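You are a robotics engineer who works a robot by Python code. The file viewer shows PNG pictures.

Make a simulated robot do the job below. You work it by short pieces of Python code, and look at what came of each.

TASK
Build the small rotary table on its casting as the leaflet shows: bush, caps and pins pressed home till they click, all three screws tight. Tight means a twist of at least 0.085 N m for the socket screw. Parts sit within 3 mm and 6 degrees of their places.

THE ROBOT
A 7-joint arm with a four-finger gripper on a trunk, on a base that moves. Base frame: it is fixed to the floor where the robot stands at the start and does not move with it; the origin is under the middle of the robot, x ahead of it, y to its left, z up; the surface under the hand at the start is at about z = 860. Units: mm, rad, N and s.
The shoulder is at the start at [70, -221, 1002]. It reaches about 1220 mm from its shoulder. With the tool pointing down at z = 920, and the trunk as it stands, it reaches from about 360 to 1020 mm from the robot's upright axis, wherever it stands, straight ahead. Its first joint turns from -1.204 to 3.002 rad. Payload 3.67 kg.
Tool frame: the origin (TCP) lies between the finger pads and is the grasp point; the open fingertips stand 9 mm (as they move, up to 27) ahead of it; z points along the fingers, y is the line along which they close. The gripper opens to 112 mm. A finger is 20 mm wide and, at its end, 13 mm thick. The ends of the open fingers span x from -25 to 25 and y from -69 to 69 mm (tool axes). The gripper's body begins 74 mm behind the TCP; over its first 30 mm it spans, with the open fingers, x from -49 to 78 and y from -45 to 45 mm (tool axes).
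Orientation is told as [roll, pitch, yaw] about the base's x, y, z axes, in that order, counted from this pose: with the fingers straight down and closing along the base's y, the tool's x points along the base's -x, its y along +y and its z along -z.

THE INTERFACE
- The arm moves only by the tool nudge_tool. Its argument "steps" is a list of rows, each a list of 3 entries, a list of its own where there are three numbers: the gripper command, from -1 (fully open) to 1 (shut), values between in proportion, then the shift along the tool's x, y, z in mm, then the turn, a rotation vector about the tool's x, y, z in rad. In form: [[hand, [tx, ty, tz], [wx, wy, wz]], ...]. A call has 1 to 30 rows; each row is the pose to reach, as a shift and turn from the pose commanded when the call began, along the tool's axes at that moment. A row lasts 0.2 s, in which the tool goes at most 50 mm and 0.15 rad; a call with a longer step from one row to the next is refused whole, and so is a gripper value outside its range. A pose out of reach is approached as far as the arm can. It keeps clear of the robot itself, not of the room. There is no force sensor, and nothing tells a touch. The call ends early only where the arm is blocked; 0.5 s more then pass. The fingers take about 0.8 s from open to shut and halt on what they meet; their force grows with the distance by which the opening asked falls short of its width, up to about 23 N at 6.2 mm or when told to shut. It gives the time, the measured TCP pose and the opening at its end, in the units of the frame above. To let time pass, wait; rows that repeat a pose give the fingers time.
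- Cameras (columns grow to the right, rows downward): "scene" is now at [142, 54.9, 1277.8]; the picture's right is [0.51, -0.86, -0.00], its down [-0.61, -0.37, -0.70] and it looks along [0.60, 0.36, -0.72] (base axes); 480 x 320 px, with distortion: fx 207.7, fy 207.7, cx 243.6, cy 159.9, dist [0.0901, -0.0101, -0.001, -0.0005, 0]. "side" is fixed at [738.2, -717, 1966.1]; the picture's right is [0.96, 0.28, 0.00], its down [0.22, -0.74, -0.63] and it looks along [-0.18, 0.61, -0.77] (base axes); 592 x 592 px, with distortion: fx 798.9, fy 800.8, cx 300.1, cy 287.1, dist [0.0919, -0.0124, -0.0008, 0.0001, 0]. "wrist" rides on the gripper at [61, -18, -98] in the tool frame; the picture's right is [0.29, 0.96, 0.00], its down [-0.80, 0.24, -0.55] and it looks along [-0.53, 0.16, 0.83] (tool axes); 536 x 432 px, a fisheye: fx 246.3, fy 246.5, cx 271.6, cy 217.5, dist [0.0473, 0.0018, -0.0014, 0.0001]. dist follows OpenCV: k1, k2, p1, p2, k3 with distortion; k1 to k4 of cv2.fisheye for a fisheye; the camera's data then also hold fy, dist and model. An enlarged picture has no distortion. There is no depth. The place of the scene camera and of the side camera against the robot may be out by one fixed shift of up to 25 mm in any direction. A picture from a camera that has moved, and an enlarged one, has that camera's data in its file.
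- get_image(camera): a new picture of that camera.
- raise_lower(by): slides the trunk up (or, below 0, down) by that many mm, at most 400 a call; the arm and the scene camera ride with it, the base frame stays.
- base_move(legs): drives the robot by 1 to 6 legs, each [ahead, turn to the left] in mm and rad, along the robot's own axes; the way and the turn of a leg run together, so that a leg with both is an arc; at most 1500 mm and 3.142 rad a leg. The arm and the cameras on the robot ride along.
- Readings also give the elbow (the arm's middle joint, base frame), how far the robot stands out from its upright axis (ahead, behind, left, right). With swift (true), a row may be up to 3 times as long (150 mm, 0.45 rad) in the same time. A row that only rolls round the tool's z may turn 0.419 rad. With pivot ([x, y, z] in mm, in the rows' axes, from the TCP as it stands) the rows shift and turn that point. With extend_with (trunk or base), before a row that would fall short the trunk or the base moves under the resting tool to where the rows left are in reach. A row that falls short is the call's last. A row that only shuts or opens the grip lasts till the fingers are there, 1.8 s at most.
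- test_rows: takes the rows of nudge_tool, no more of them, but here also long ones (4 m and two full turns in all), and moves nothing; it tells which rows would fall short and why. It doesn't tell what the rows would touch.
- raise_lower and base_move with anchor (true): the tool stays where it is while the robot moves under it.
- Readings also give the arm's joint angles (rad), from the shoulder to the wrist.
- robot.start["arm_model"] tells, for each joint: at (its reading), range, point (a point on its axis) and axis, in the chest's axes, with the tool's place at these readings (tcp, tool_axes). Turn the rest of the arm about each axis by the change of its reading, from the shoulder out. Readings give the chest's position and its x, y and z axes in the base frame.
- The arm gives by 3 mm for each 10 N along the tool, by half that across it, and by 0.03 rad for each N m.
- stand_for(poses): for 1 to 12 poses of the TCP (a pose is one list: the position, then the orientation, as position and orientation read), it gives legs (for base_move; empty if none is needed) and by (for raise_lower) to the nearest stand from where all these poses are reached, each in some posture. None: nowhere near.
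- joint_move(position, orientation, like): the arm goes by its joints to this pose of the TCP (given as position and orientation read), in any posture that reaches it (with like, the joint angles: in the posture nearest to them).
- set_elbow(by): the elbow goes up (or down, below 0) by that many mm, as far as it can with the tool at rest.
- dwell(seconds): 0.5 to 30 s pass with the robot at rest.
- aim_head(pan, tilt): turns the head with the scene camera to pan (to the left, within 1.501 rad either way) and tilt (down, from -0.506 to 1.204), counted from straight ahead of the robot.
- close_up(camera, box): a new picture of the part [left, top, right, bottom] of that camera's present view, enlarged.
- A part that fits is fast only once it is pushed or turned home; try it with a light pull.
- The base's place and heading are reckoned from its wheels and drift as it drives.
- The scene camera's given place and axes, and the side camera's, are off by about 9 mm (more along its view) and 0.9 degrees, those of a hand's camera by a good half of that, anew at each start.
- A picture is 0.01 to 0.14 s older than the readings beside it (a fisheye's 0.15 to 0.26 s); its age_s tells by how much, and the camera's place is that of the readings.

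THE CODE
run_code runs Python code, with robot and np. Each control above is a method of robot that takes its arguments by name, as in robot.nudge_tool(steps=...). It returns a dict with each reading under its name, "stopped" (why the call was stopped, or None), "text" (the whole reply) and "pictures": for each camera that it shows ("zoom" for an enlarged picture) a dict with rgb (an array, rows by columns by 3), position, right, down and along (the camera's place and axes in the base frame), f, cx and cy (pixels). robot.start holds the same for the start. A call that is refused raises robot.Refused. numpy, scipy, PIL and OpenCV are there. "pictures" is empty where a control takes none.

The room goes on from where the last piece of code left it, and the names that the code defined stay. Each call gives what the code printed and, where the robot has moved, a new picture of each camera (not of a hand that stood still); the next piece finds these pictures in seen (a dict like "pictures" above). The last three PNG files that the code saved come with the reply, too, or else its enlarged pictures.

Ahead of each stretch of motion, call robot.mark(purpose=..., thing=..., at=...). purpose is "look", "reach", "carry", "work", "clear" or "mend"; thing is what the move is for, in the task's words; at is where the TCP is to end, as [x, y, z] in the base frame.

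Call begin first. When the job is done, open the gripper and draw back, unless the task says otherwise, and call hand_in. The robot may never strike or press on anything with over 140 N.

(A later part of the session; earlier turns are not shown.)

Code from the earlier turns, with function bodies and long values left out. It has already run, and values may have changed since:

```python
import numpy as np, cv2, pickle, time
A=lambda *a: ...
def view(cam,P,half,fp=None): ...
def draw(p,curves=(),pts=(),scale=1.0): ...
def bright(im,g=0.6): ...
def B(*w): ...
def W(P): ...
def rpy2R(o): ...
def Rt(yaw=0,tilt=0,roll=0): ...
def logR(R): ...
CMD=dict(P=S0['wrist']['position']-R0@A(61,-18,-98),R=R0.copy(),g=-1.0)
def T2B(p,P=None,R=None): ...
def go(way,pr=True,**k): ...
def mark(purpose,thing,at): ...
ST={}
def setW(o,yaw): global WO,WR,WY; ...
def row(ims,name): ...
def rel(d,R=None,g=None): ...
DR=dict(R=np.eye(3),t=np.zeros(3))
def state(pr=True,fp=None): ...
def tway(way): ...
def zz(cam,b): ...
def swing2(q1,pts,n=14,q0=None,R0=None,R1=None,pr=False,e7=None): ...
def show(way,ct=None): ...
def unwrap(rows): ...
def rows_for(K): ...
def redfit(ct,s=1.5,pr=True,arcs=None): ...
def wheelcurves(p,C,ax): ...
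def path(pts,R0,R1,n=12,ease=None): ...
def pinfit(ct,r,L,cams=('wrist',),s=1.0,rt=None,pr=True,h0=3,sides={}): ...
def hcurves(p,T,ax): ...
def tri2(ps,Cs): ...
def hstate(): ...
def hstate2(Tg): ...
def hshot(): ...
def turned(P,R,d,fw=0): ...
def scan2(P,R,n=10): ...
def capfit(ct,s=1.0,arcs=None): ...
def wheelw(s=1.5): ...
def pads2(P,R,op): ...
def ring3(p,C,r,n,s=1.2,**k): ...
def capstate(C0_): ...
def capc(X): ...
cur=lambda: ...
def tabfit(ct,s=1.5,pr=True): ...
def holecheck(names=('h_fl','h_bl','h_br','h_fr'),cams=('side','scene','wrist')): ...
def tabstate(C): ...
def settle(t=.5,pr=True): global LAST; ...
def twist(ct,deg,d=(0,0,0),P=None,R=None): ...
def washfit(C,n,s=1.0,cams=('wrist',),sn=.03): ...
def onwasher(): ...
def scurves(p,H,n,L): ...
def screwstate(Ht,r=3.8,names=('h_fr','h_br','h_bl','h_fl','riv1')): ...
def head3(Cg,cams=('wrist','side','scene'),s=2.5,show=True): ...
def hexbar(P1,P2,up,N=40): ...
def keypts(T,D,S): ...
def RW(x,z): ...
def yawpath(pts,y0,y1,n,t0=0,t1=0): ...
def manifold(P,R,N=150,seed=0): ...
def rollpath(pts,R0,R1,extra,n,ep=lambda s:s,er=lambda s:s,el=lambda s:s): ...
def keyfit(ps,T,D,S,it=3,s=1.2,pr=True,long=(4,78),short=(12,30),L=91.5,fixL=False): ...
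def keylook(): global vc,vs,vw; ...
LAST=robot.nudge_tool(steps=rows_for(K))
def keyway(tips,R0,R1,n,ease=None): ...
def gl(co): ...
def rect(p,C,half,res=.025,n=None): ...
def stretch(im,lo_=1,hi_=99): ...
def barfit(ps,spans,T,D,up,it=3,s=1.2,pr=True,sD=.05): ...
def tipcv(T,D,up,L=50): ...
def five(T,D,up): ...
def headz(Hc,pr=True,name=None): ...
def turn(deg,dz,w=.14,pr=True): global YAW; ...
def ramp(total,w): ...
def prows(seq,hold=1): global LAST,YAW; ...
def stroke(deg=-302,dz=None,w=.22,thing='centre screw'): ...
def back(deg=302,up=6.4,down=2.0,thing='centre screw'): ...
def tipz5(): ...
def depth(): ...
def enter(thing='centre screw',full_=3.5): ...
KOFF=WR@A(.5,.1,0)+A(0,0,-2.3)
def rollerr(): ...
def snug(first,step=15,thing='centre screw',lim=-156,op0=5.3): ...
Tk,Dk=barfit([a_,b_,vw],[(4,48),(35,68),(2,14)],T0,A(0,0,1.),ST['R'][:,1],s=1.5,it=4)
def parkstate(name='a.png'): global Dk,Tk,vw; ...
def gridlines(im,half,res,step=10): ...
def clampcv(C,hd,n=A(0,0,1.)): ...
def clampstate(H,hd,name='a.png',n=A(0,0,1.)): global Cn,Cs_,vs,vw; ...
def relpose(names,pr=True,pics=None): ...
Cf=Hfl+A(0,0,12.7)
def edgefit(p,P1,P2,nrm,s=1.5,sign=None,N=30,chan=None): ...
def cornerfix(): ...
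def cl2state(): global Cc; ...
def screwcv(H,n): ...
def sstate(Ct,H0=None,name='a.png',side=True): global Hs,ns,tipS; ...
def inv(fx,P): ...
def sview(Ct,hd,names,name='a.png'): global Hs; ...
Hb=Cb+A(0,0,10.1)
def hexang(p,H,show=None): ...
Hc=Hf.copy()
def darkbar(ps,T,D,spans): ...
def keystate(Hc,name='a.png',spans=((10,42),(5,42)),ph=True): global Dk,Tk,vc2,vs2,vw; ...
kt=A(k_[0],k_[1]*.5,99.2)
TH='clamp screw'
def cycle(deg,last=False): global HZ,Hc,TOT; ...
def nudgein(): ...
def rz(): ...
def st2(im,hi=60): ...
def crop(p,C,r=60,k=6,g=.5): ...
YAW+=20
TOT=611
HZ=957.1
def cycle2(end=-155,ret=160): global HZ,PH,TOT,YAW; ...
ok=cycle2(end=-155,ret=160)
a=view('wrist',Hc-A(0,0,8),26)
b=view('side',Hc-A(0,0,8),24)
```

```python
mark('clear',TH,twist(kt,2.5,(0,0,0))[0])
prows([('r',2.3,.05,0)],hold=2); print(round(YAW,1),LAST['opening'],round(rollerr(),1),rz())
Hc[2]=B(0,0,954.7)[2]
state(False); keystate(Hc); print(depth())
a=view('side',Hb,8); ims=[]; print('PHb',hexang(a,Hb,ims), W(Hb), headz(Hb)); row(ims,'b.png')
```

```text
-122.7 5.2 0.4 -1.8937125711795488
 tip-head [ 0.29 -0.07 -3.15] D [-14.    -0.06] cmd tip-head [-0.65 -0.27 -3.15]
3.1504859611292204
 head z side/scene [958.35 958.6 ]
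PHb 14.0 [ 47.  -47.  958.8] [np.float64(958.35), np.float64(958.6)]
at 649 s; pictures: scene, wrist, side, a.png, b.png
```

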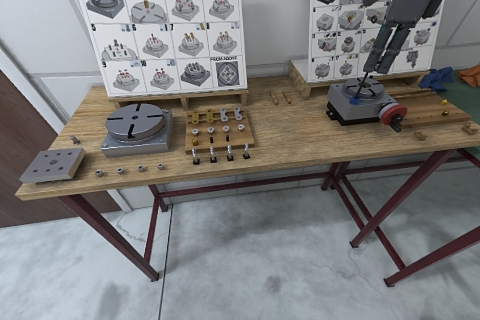

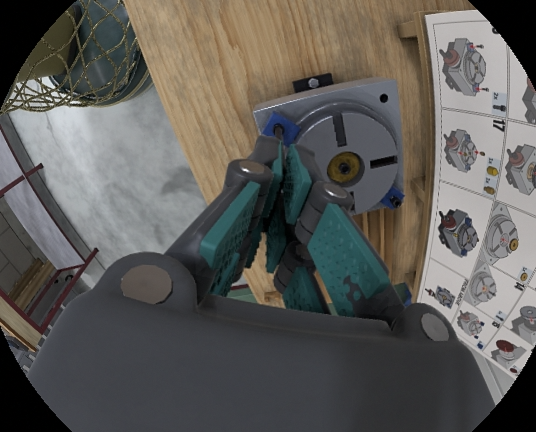

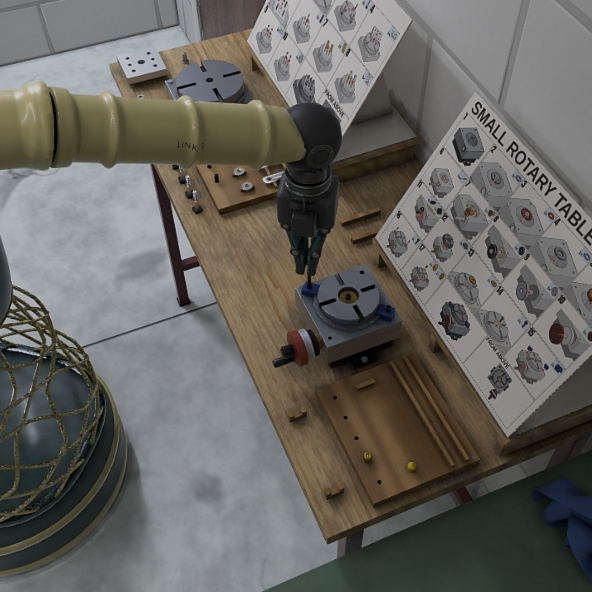

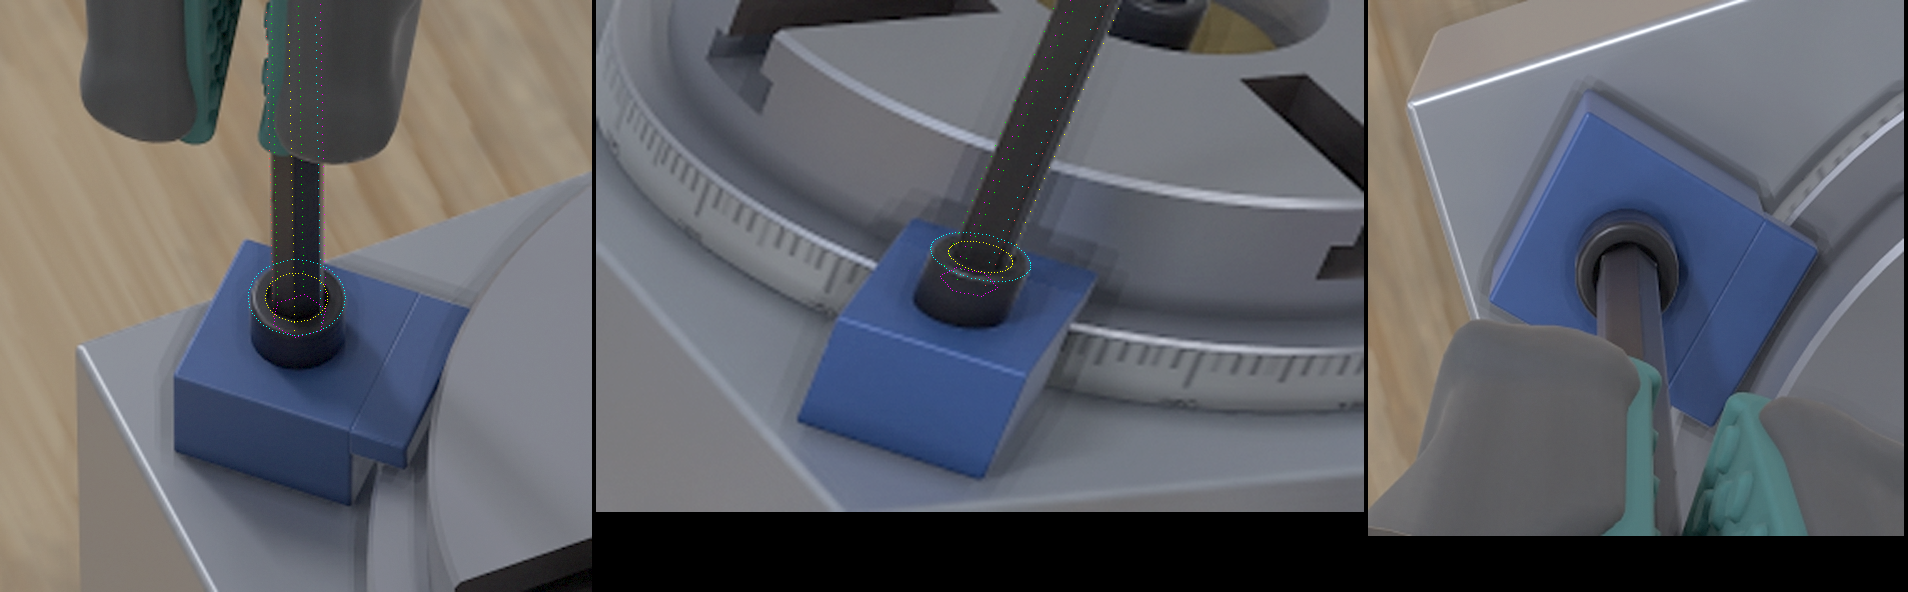

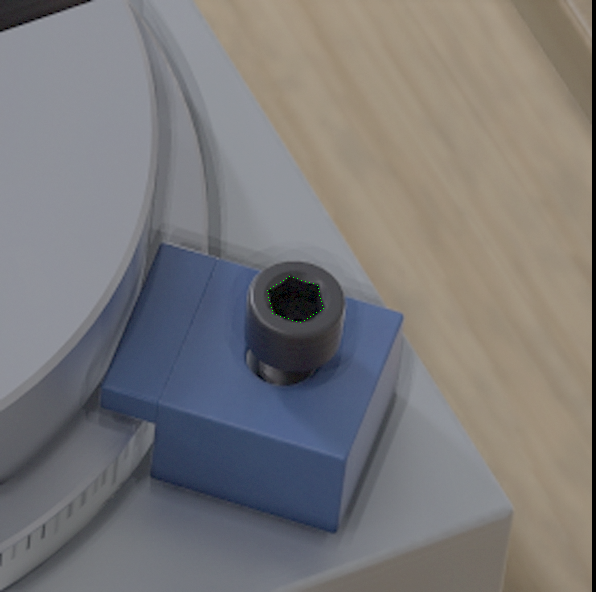

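```python
a=view('side',Hb,7); 
r1=stretch(rect(a,Hb-A(0,0,.45),7),1,70)
cc=view('scene',Hb,10); r2=stretch(rect(cc,Hb-A(0,0,.45),7),1,70)
row([r1,r2],'a.png')
for dx in (-.2,0,.2):
    print([hexang(a,Hb+WR@A(dx,dy,0)) for dy in (-.2,0,.2)])
for y in (185,190,194):
    Pk=Hb+A(0,0,3)-KOFF-Rt(y)@kt
    way=yawpath([CMD['P']+A(0,0,14),Pk+A(0,0,6)],YAW,y,24)
    print(y,tway([rel([0,0,14])]+way)[:300])
print(LAST['joint angles'], robot.start['arm_model'] if False else '')
```

```text
[np.float64(1.0), np.float64(0.0), np.float64(58.0)]
[np.float64(13.0), np.float64(14.0), np.float64(1.0)]
[np.float64(17.0), np.float64(15.0), np.float64(12.0)]
185 every row is in reach
190 would fall short: row 25 (row 25: joint 7 at its end (1 is at the shoulder); short by 3.0 mm and 0.14 rad; another posture of the arm reaches the last pose; with extend_with the robot looks for a place from which the rows are in reach)
194 would fall short: row 25 (row 25: joint 7 at its end (1 is at the shoulder); short by 4.0 mm and 0.209 rad; another posture of the arm reaches the last pose; with extend_with the robot looks for a place from which the rows are in reach)
[2.503, 0.035, 0.635, 1.424, -0.415, -1.227, 2.114]
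at 649 s; pictures: scene, wrist, side, a.png
```

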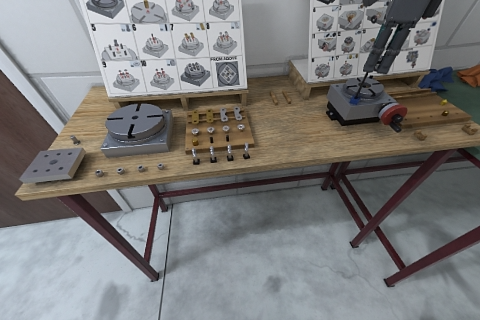

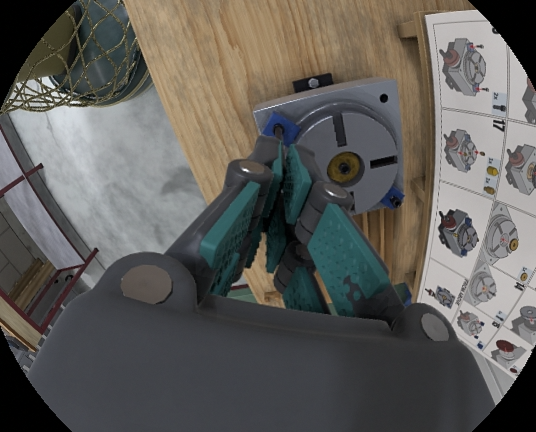

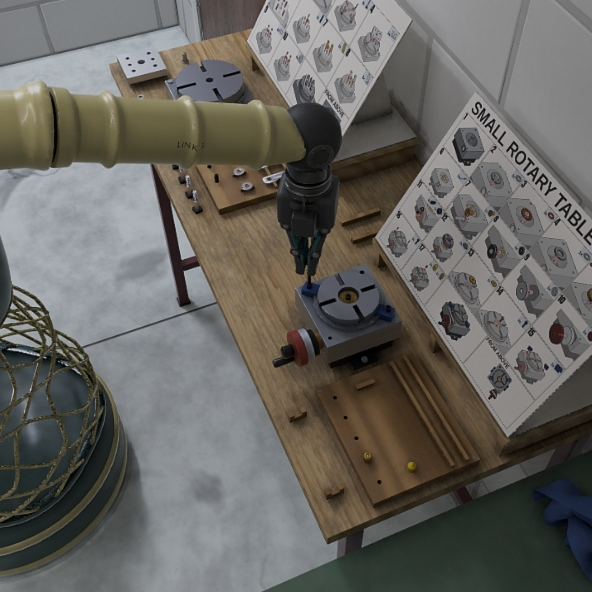

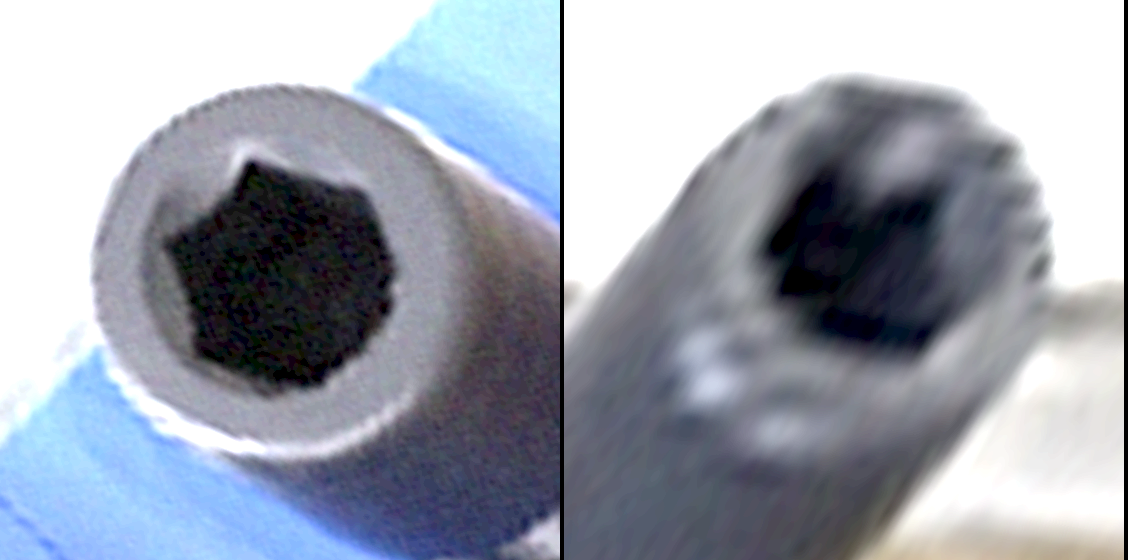

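```python
mark('clear',TH,CMD['P']+A(0,0,13))
prows([('z',4.5,3),('z',8.5,2)]); settle(pr=False); print(LAST['opening'],rollerr(),rz())
keystate(Hc); print(depth())
```

```text
5.2 6.419786214779717 -1.3937125711795488
 tip-head [-0.41  0.1   9.53] D [-23.99  18.8 ] cmd tip-head [-0.65 -0.27  9.53]
-9.531019364154304
at 651 s; pictures: scene, wrist, side, a.png
```

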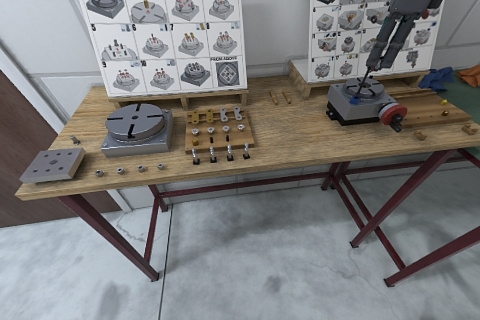

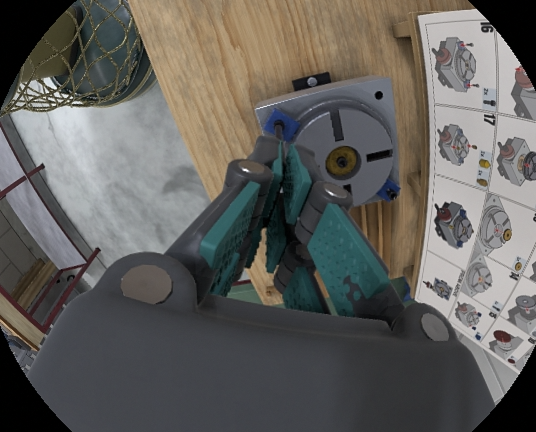

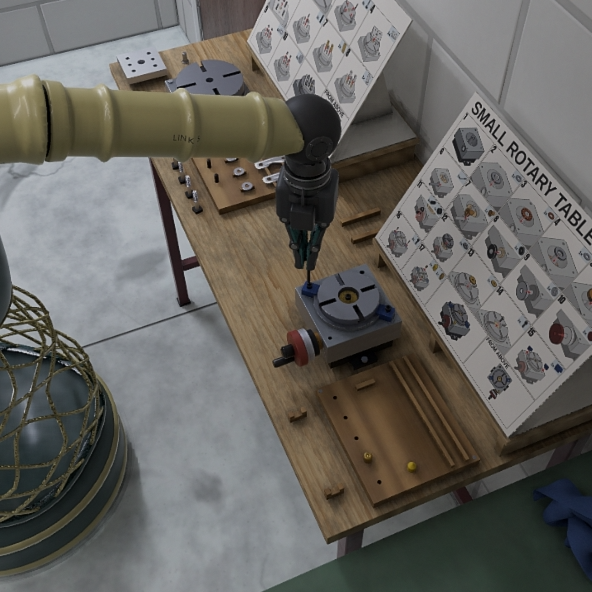

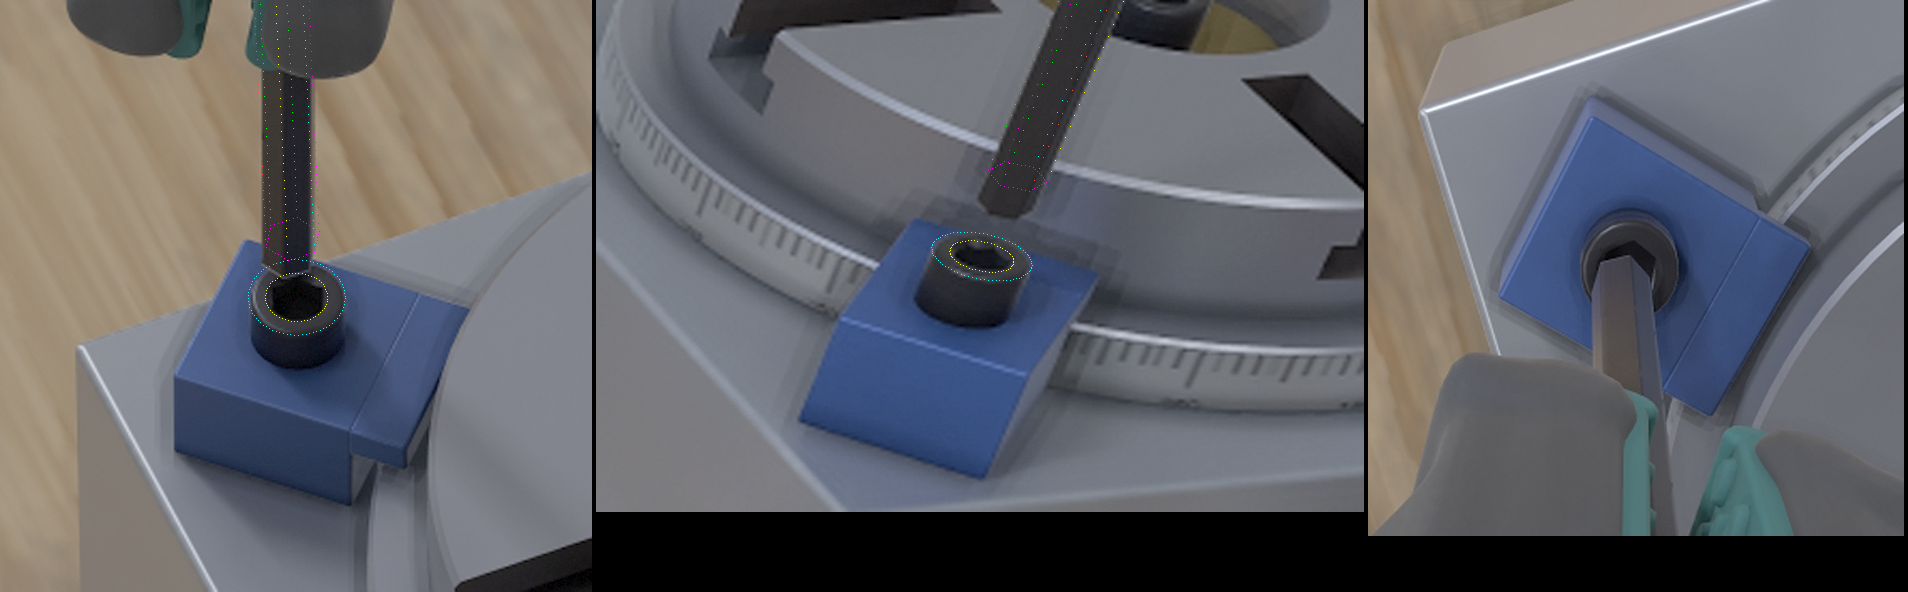

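```python
Pt=T2B(A(0,0,20),ST['P'],ST['R'])
a=view('side',Pt,40); b=view('scene',Pt,45); c=view('wrist',T2B(A(10,0,30),ST['P'],ST['R']),45)
row([bright(a['rgb'],.6),bright(b['rgb'],.6),bright(c['rgb'],.6)],'a.png')
```

```text
at 651 s; pictures: a.png
```

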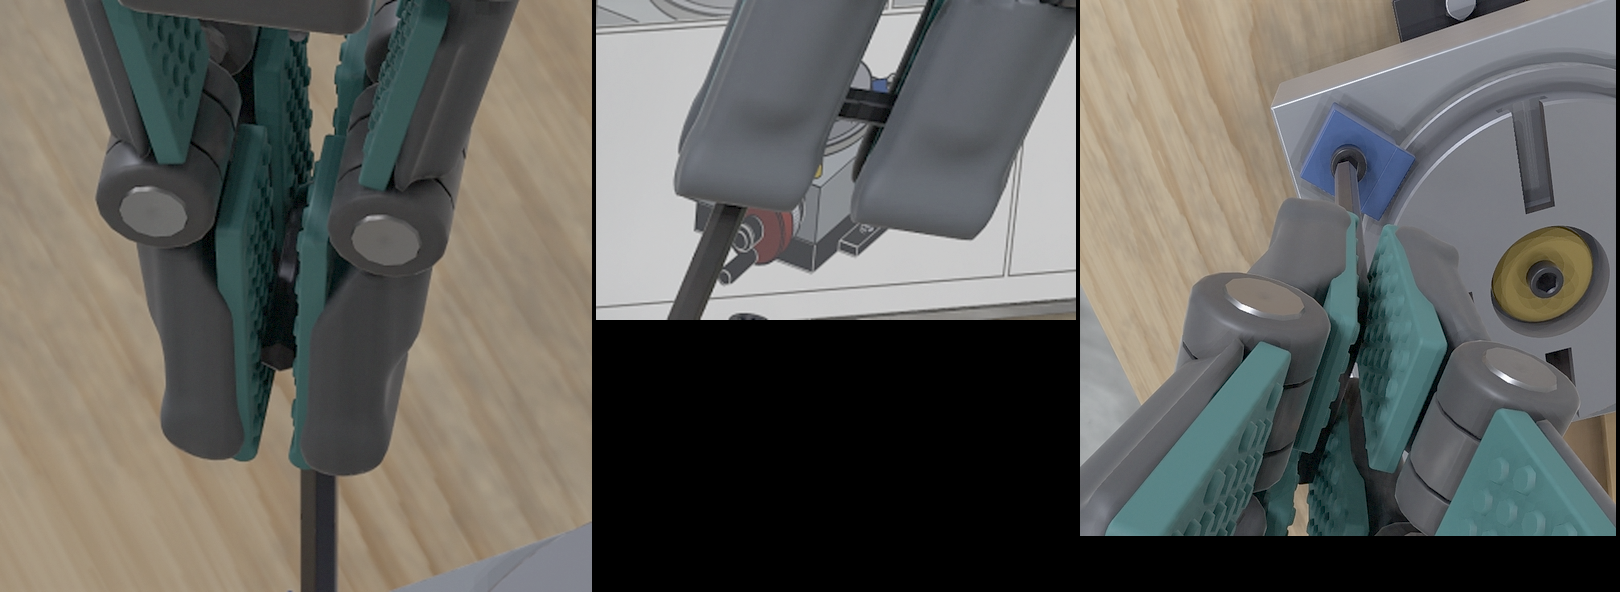

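```python
T0=Tk-Dk*4.2
a_=view('side',T0+A(0,0,17),34); b_=view('scene',T0+A(0,0,28),48); 
T1,D1=barfit([a_,b_],((4,34),(4,66)),T0,Dk,ST['R'][:,1],s=.9,it=3)
wv=view('wrist',T1+A(0,0,10),22)
vs=view('side',T1,9); vc=view('scene',T1,12)
cv=tipcv(T1,D1,ST['R'][:,1])
row([draw(dict(vs,rgb=bright(vs['rgb'],.6)),cv),draw(dict(vc,rgb=bright(vc['rgb'],.7)),cv,scale=1.6),draw(dict(wv,rgb=bright(wv['rgb'],.7)),cv)],'a.png')
print('tool ST',ST['R'].T@(T1-ST['P']),ST['R'].T@D1*1000)
print('tool CMD',CMD['R'].T@(T1-CMD['P']-KOFF),CMD['R'].T@D1*1000, 'KOFF',KOFF@WR)
print('R err',logR(CMD['R'].T@ST['R'])*1000, 'CMD z', CMD['R'][:,2]@WR*1000)
Rr=DR['R']@rpy2R(LAST['orientation']); print(logR(CMD['R'].T@Rr)*1000)
```

```text
bar tip [-47.82  47.5  960.01] D mrad [   0.56   -1.63 1000.  ] inl 0.80
tool ST [ 14.75   0.68 103.69] [  -8.17    1.85 -999.96]
tool CMD [ 14.5   -0.43 103.14] [   -1.07     1.35 -1000.  ] KOFF [ 0.5  0.1 -2.3]
R err [-0.48 -7.11  4.65] CMD z [    0.     0. -1000.]
[ 1.02 -6.    6.42]
at 651 s; pictures: a.png
```

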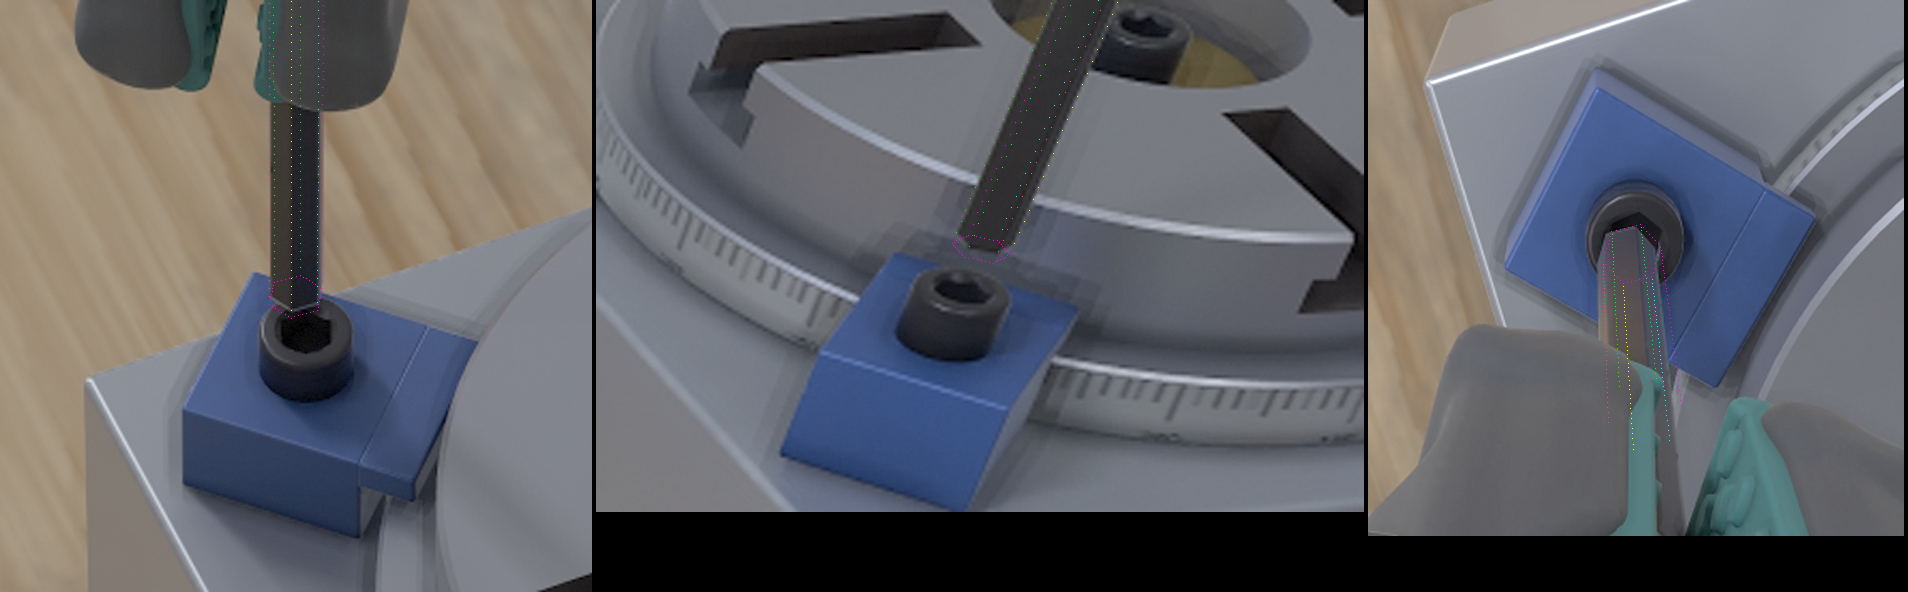

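```python
kt=A(13.94,0.13,103.2)
Hf=Hc.copy(); Hc=Hb.copy(); HZ=958.8; TOT=0; TH='clamp screw'
y0=YAW; y1=135
T0=T2B(kt,CMD['P']+KOFF,CMD['R']); T3=Hc+A(0,0,3.0)
pts=[T0,T0+A(0,0,7)+(T3-T0)*A(.06,.06,0),T3+A(0,0,6)-(T3-T0)*A(.04,.04,0),T3]
way=[]
for i,(P,R) in enumerate(yawpath(pts,y0,y1,40)):
    way.append((P-KOFF-R@kt,R))
print(tway(way[1::2]))
mark('reach',TH,way[-1][0])
go(way,v=25,w=.145,pr=False); YAW=y1; settle()
keystate(Hc); print(depth())
```

```text
every row is in reach
TCP W [  38.58  -36.64 1065.65] true-cmd [ 1.85  0.51 -1.65] read-cmd [ 1.05 -0.66 -1.54] mrad [ 5.5   4.04 -6.92] open 5.2 q [ 2.02  0.15  1.33  0.99 -1.11 -1.68 -2.23] t 659.2
 tip-head [0.8  0.83 3.28] D [-3.6  -0.43] cmd tip-head [0.   0.   3.28]
-3.301745324293165
at 659 s; pictures: scene, wrist, side, a.png
```

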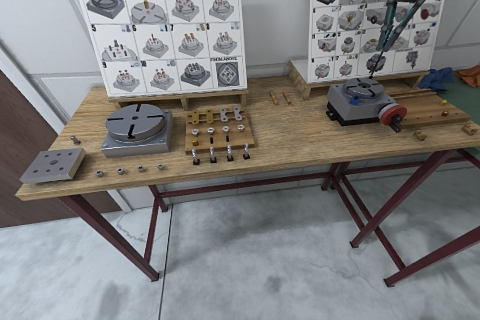

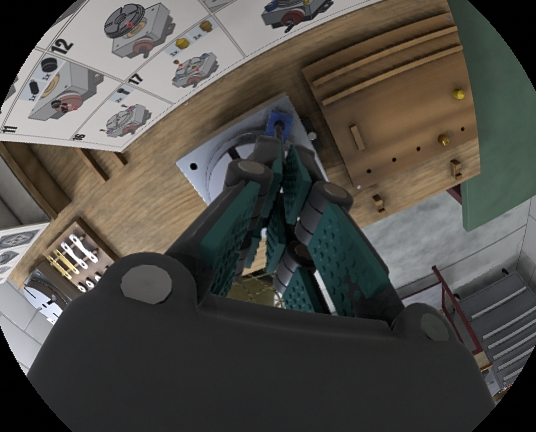

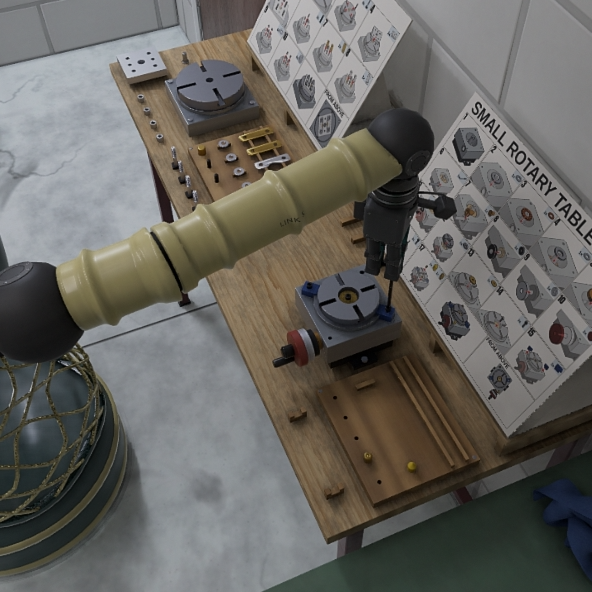

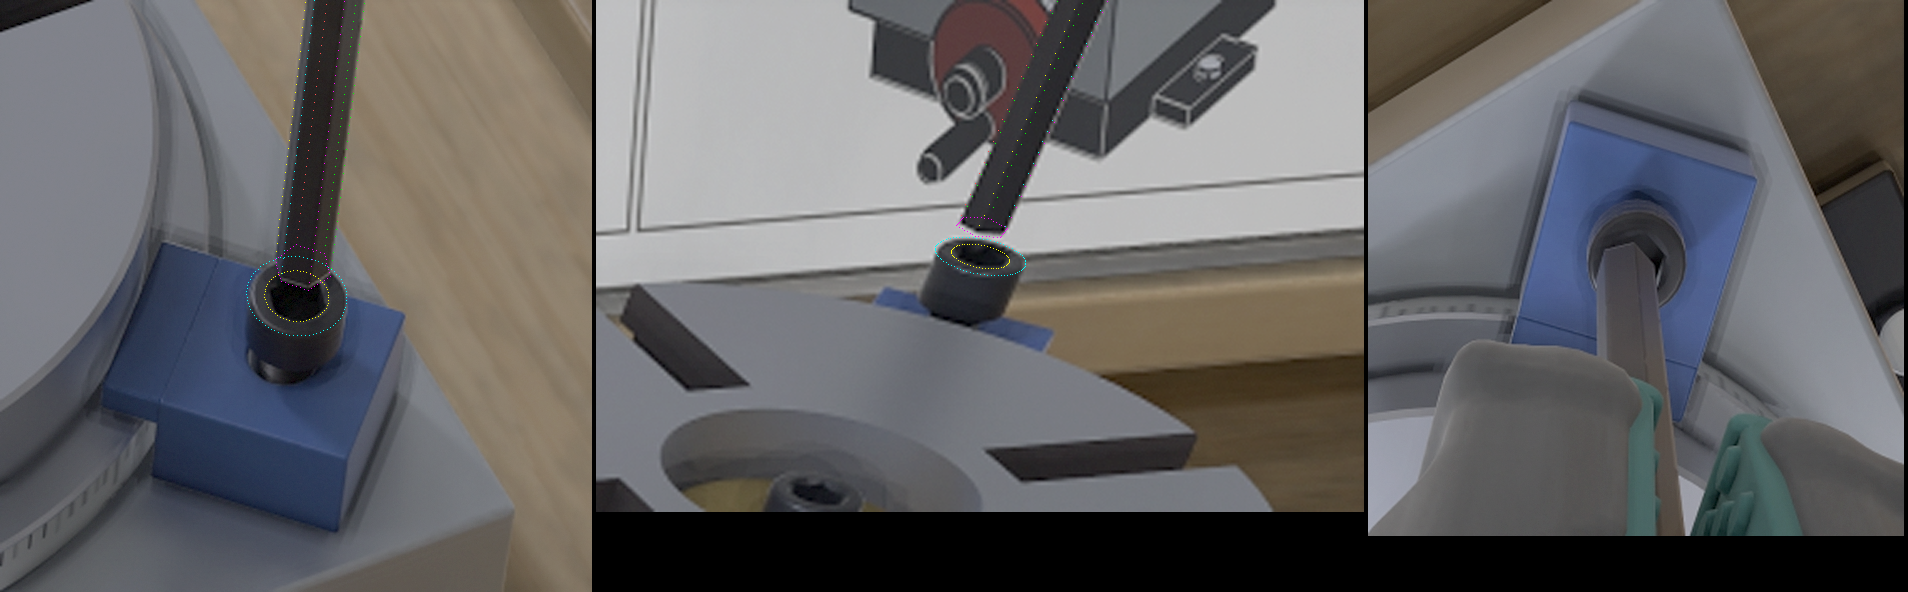

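```python
h=-depth(); e=-((Tk-Hc)@WR)[:2]*.75
mark('reach',TH,CMD['P']+A(0,0,-5))
go([rel([*e,-(h-1.3)/2]),rel([*e,-(h-1.3)])],v=1.5,pr=False); settle(pr=False)
ok=enter(TH); print(ok); keystate(Hc); print(depth())
print(tway([twist(kt,-d) for d in np.arange(20,321,20)]))
```

```text
tip-head [-0.05  0.39  1.56] D [-1.44  2.72] cmd tip-head [-0.6  -0.62  1.56]
 hover 1.45 [-0.05  0.39]
 tip-head [-0.42 -0.2  -1.25] D [-1.17  5.35] cmd tip-head [-0.6  -0.62 -1.25]
 depth 1.27
True
 tip-head [-0.03 -0.27 -4.04] D [-1.11  2.21] cmd tip-head [-0.6  -0.62 -4.04]
3.6622088580935497
every row is in reach
at 663 s; pictures: scene, wrist, side, a.png
```

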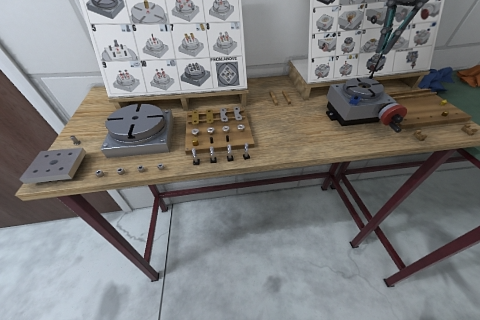

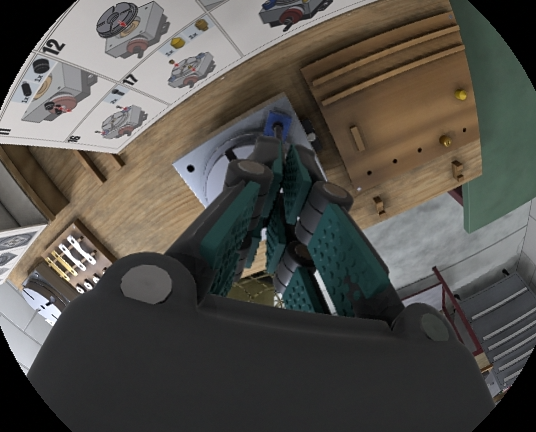

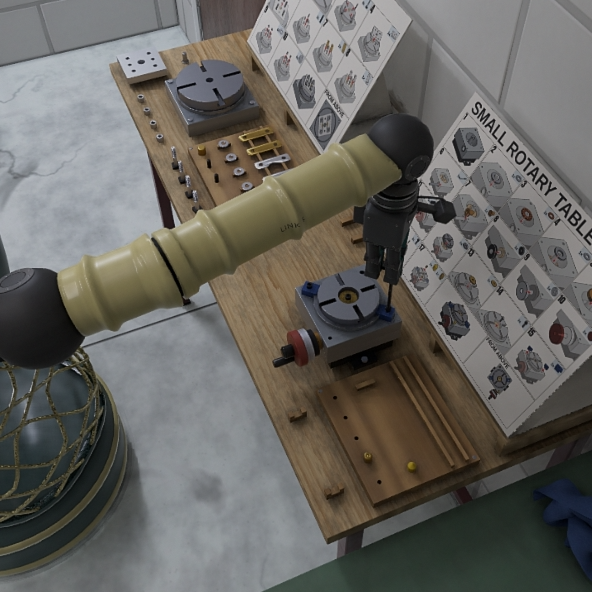

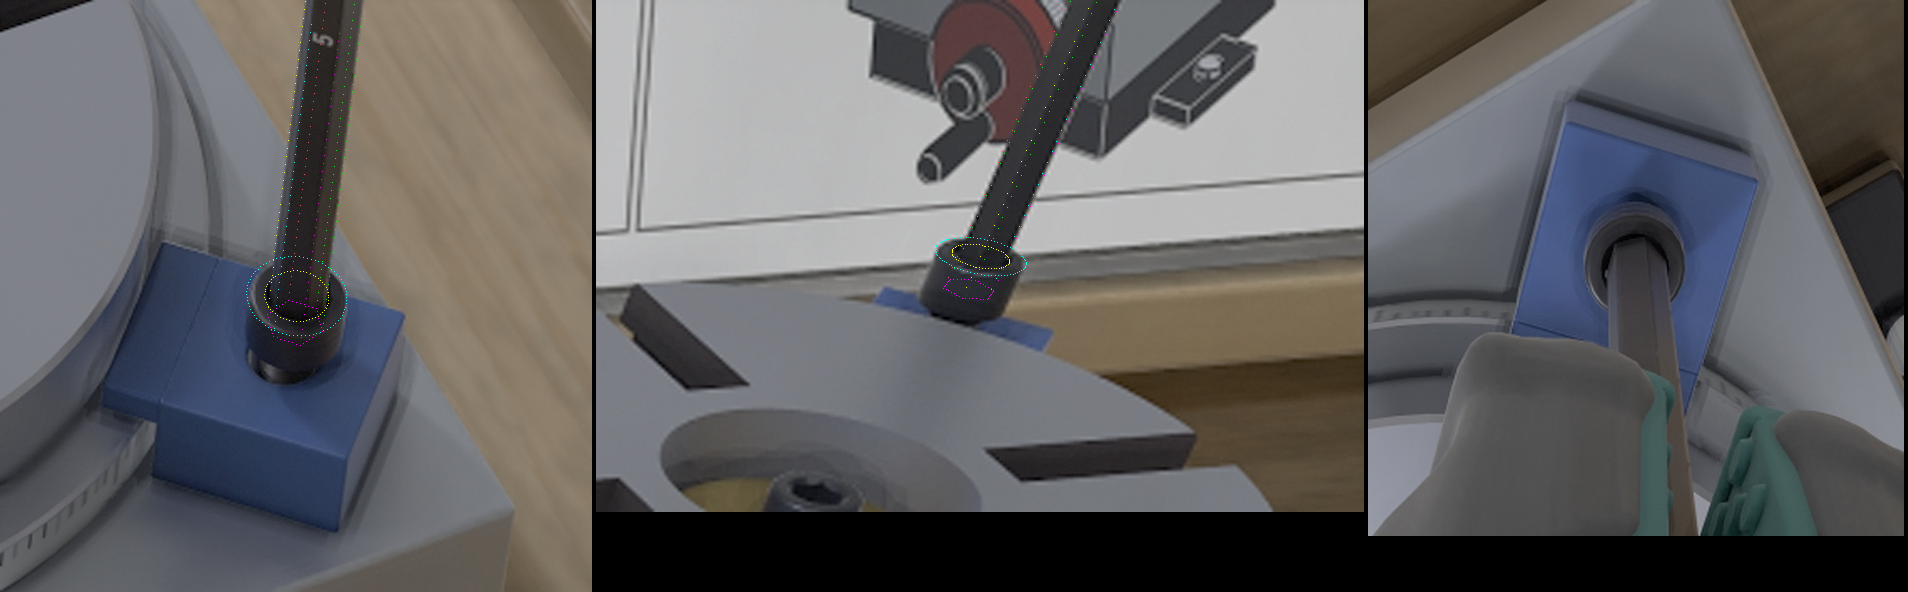

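```python
am=robot.start['arm_model']
try: print([j['range'] for j in am['joints']])
except Exception as e: print(str(am)[:1500])
ok=cycle2(end=-165,ret=138); print(ok,YAW,TOT,HZ,LAST['joint angles'])
```

```text
{'at': [2.96008, -0.11153, 0.88191, 1.59034, -0.07173, -1.35071, 0.90059], 'range': [[-1.15192, 2.96706], [-0.40143, 2.56563], [-2.56563, 2.56563], [0.03491, 2.51327], [-2.86234, 2.86234], [-2.00713, 2.00713], [-3.00197, 3.00197]], 'point': [[69.9, -136.1, 0.1], [69.9, -221.4, 0.1], [97.9, -204.0, 152.6], [185.5, -135.5, 501.1], [285.5, -13.4, 503.2], [483.4, 236.2, 431.9], [483.4, 236.2, 376.9]], 'axis': [[0.0, -1.0, 0.0001], [0.9836, 0.0, -0.1805], [0.1794, 0.1113, 0.9775], [-0.772, 0.6317, 0.0697], [0.6061, 0.7648, -0.2184], [0.7838, -0.6211, 0.0002], [0.0002, -0.0001, -1.0]], 'slides': [False, False, False, False, False, False, False], 'tcp': [483.4, 236.2, 210.4], 'tool_axes': [[-1.0, 0.0, -0.0002], [0.0, 1.0, -0.0001], [0.0002, -0.0001, -1.0]]}
 stroke: open 5.2 q7 2.717 yaw -165.0
 tip-head [ 0.72 -0.98  4.72] D [-5.71  4.56] cmd tip-head [-0.6  -0.62  4.72]
 socket 23.0 lag 8.0 total 292.0 expected 957.99 seen [957.99 958.39]
 tip-head [1.42 0.07 0.73] D [-5.87  2.93] cmd tip-head [-0.85 -0.28  0.73]
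 hover 0.89 [1.42 0.07]
 tip-head [ 0.09 -0.34 -1.92] D [-4.51  1.81] cmd tip-head [-1.48 -0.31 -1.92]
 depth 1.55
True 143.0 292.0 957.9888888888888 [2.005, 0.161, 1.34, 1.009, -1.129, -1.676, -2.363]
at 678 s; pictures: scene, wrist, side, b.png
```

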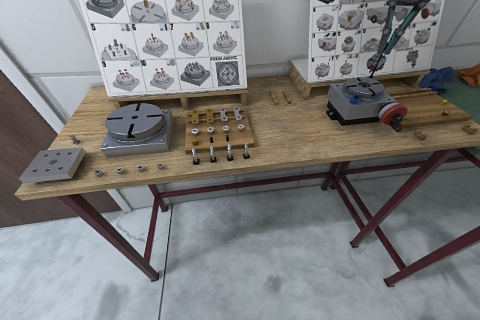

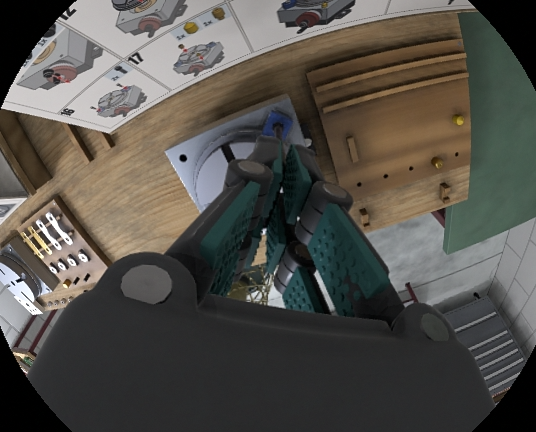

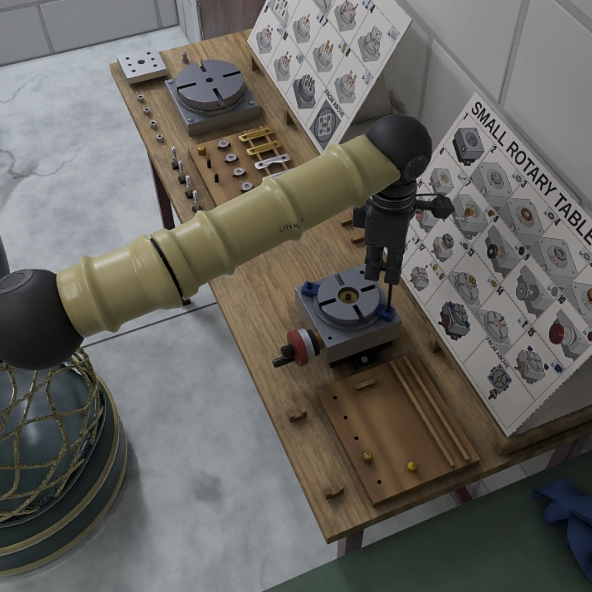

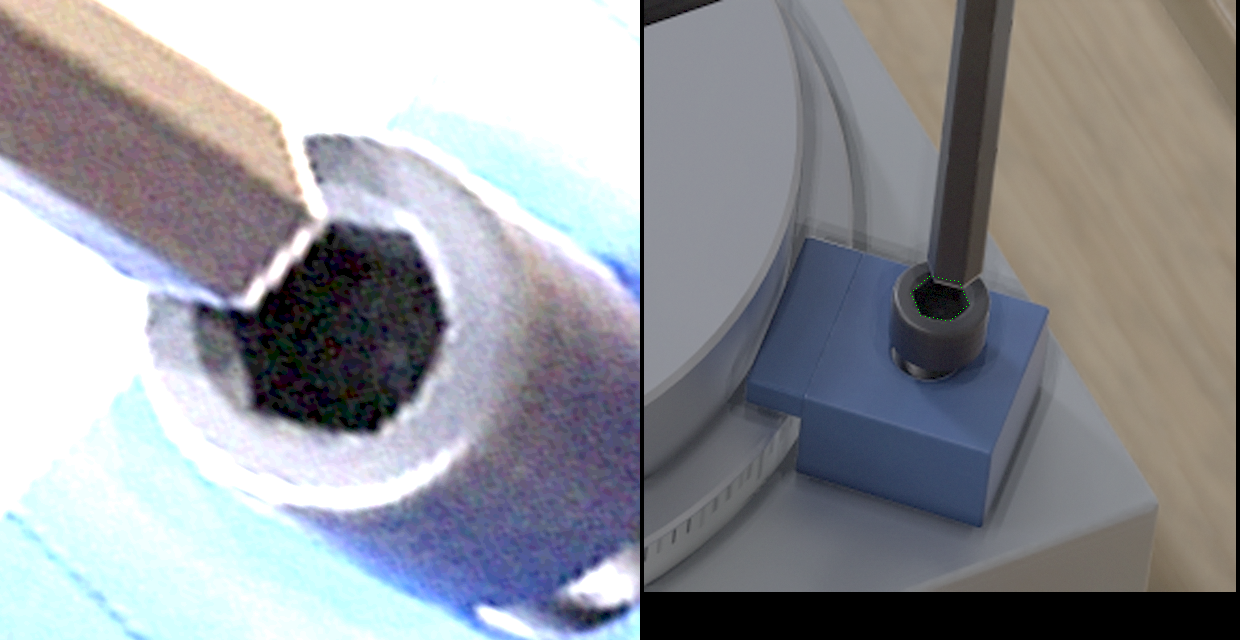

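```python
ok=cycle2(end=-165,ret=141); print(ok,YAW,TOT,HZ)
```

```text
stroke: open 5.2 q7 2.716 yaw -165.0
 tip-head [ 1.21 -0.55  3.36] D [-43.67  29.64] cmd tip-head [-1.17 -0.3   3.36]
 socket 22.0 lag 7.0 total 593.0 expected 957.15 seen [959.25 957.55]
 tip-head [ 0.3  -0.12  1.36] D [-42.02  31.7 ] cmd tip-head [-1.59 -0.1   1.35]
 hover 1.36 [ 0.3  -0.12]
 tip-head [ 0.09 -0.03 -1.03] D [-40.62  32.37] cmd tip-head [-1.59 -0.1  -1.03]
 depth 1.03
True 142.0 593.0 957.1527777777777
at 692 s; pictures: scene, wrist, side, b.png
```

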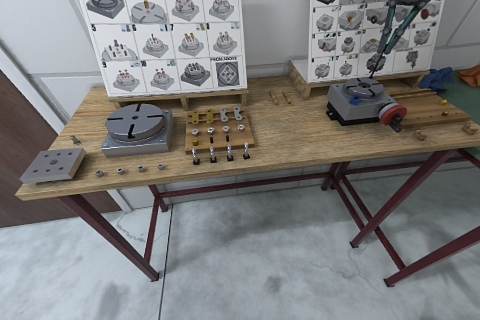

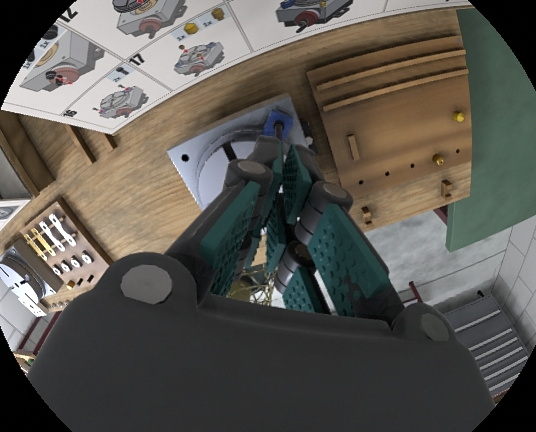

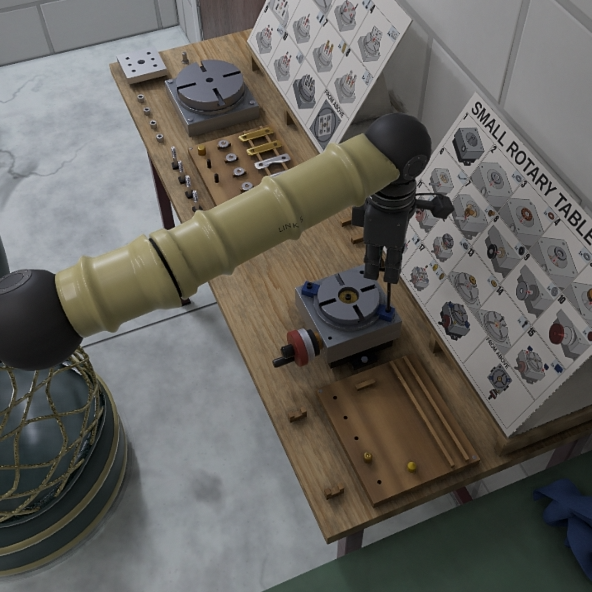

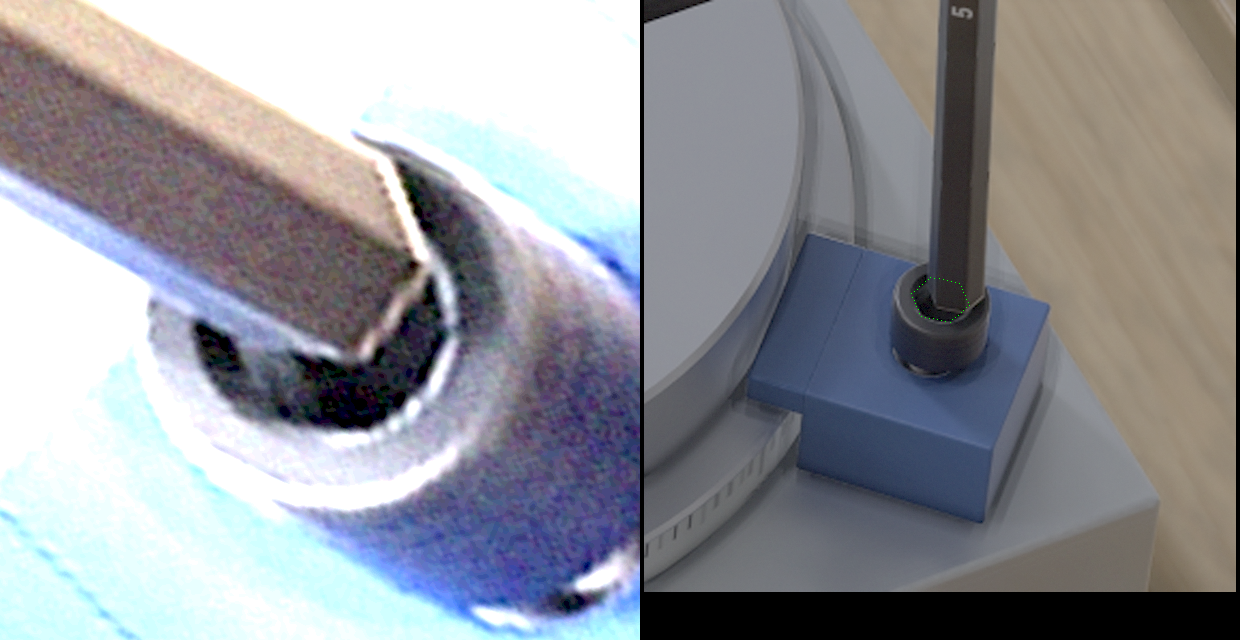

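```python
state(); keystate(Hc); z5=tipz5(); print('five',z5,'model',W(Tk)[2],'head',W(Hc)[2],'rz',rz(),'open',LAST['opening'])
print('tool',ST['R'].T@(Tk-ST['P']),ST['R'].T@Dk*1000)
Pt=T2B(A(0,0,20),ST['P'],ST['R'])
a=view('side',Pt,40); b=view('scene',Pt,45); c=view('wrist',T2B(A(10,0,30),ST['P'],ST['R']),45)
row([bright(a['rgb'],.6),bright(b['rgb'],.6),bright(c['rgb'],.6)],'b.png')
```

```text
TCP W [  34.67  -38.17 1059.74] true-cmd [0.66 0.35 0.56] read-cmd [ 0.95  0.59 -0.12] mrad [ 3.    0.09 -1.91] open 5.2 q [ 2.    0.16  1.34  1.01 -1.13 -1.67 -2.35] t 691.9
 tip-head [ 0.1  -0.15 -2.05] D [-41.96  32.17] cmd tip-head [-1.59 -0.1  -2.06]
five 953.3366860394146 model 955.102397570039 head 957.1527777777777 rz -0.12005527705991881 open 5.2
tool [ 15.53  -0.37 104.6 ] [ -54.79   -1.72 -998.5 ]
at 692 s; pictures: a.png, b.png
```

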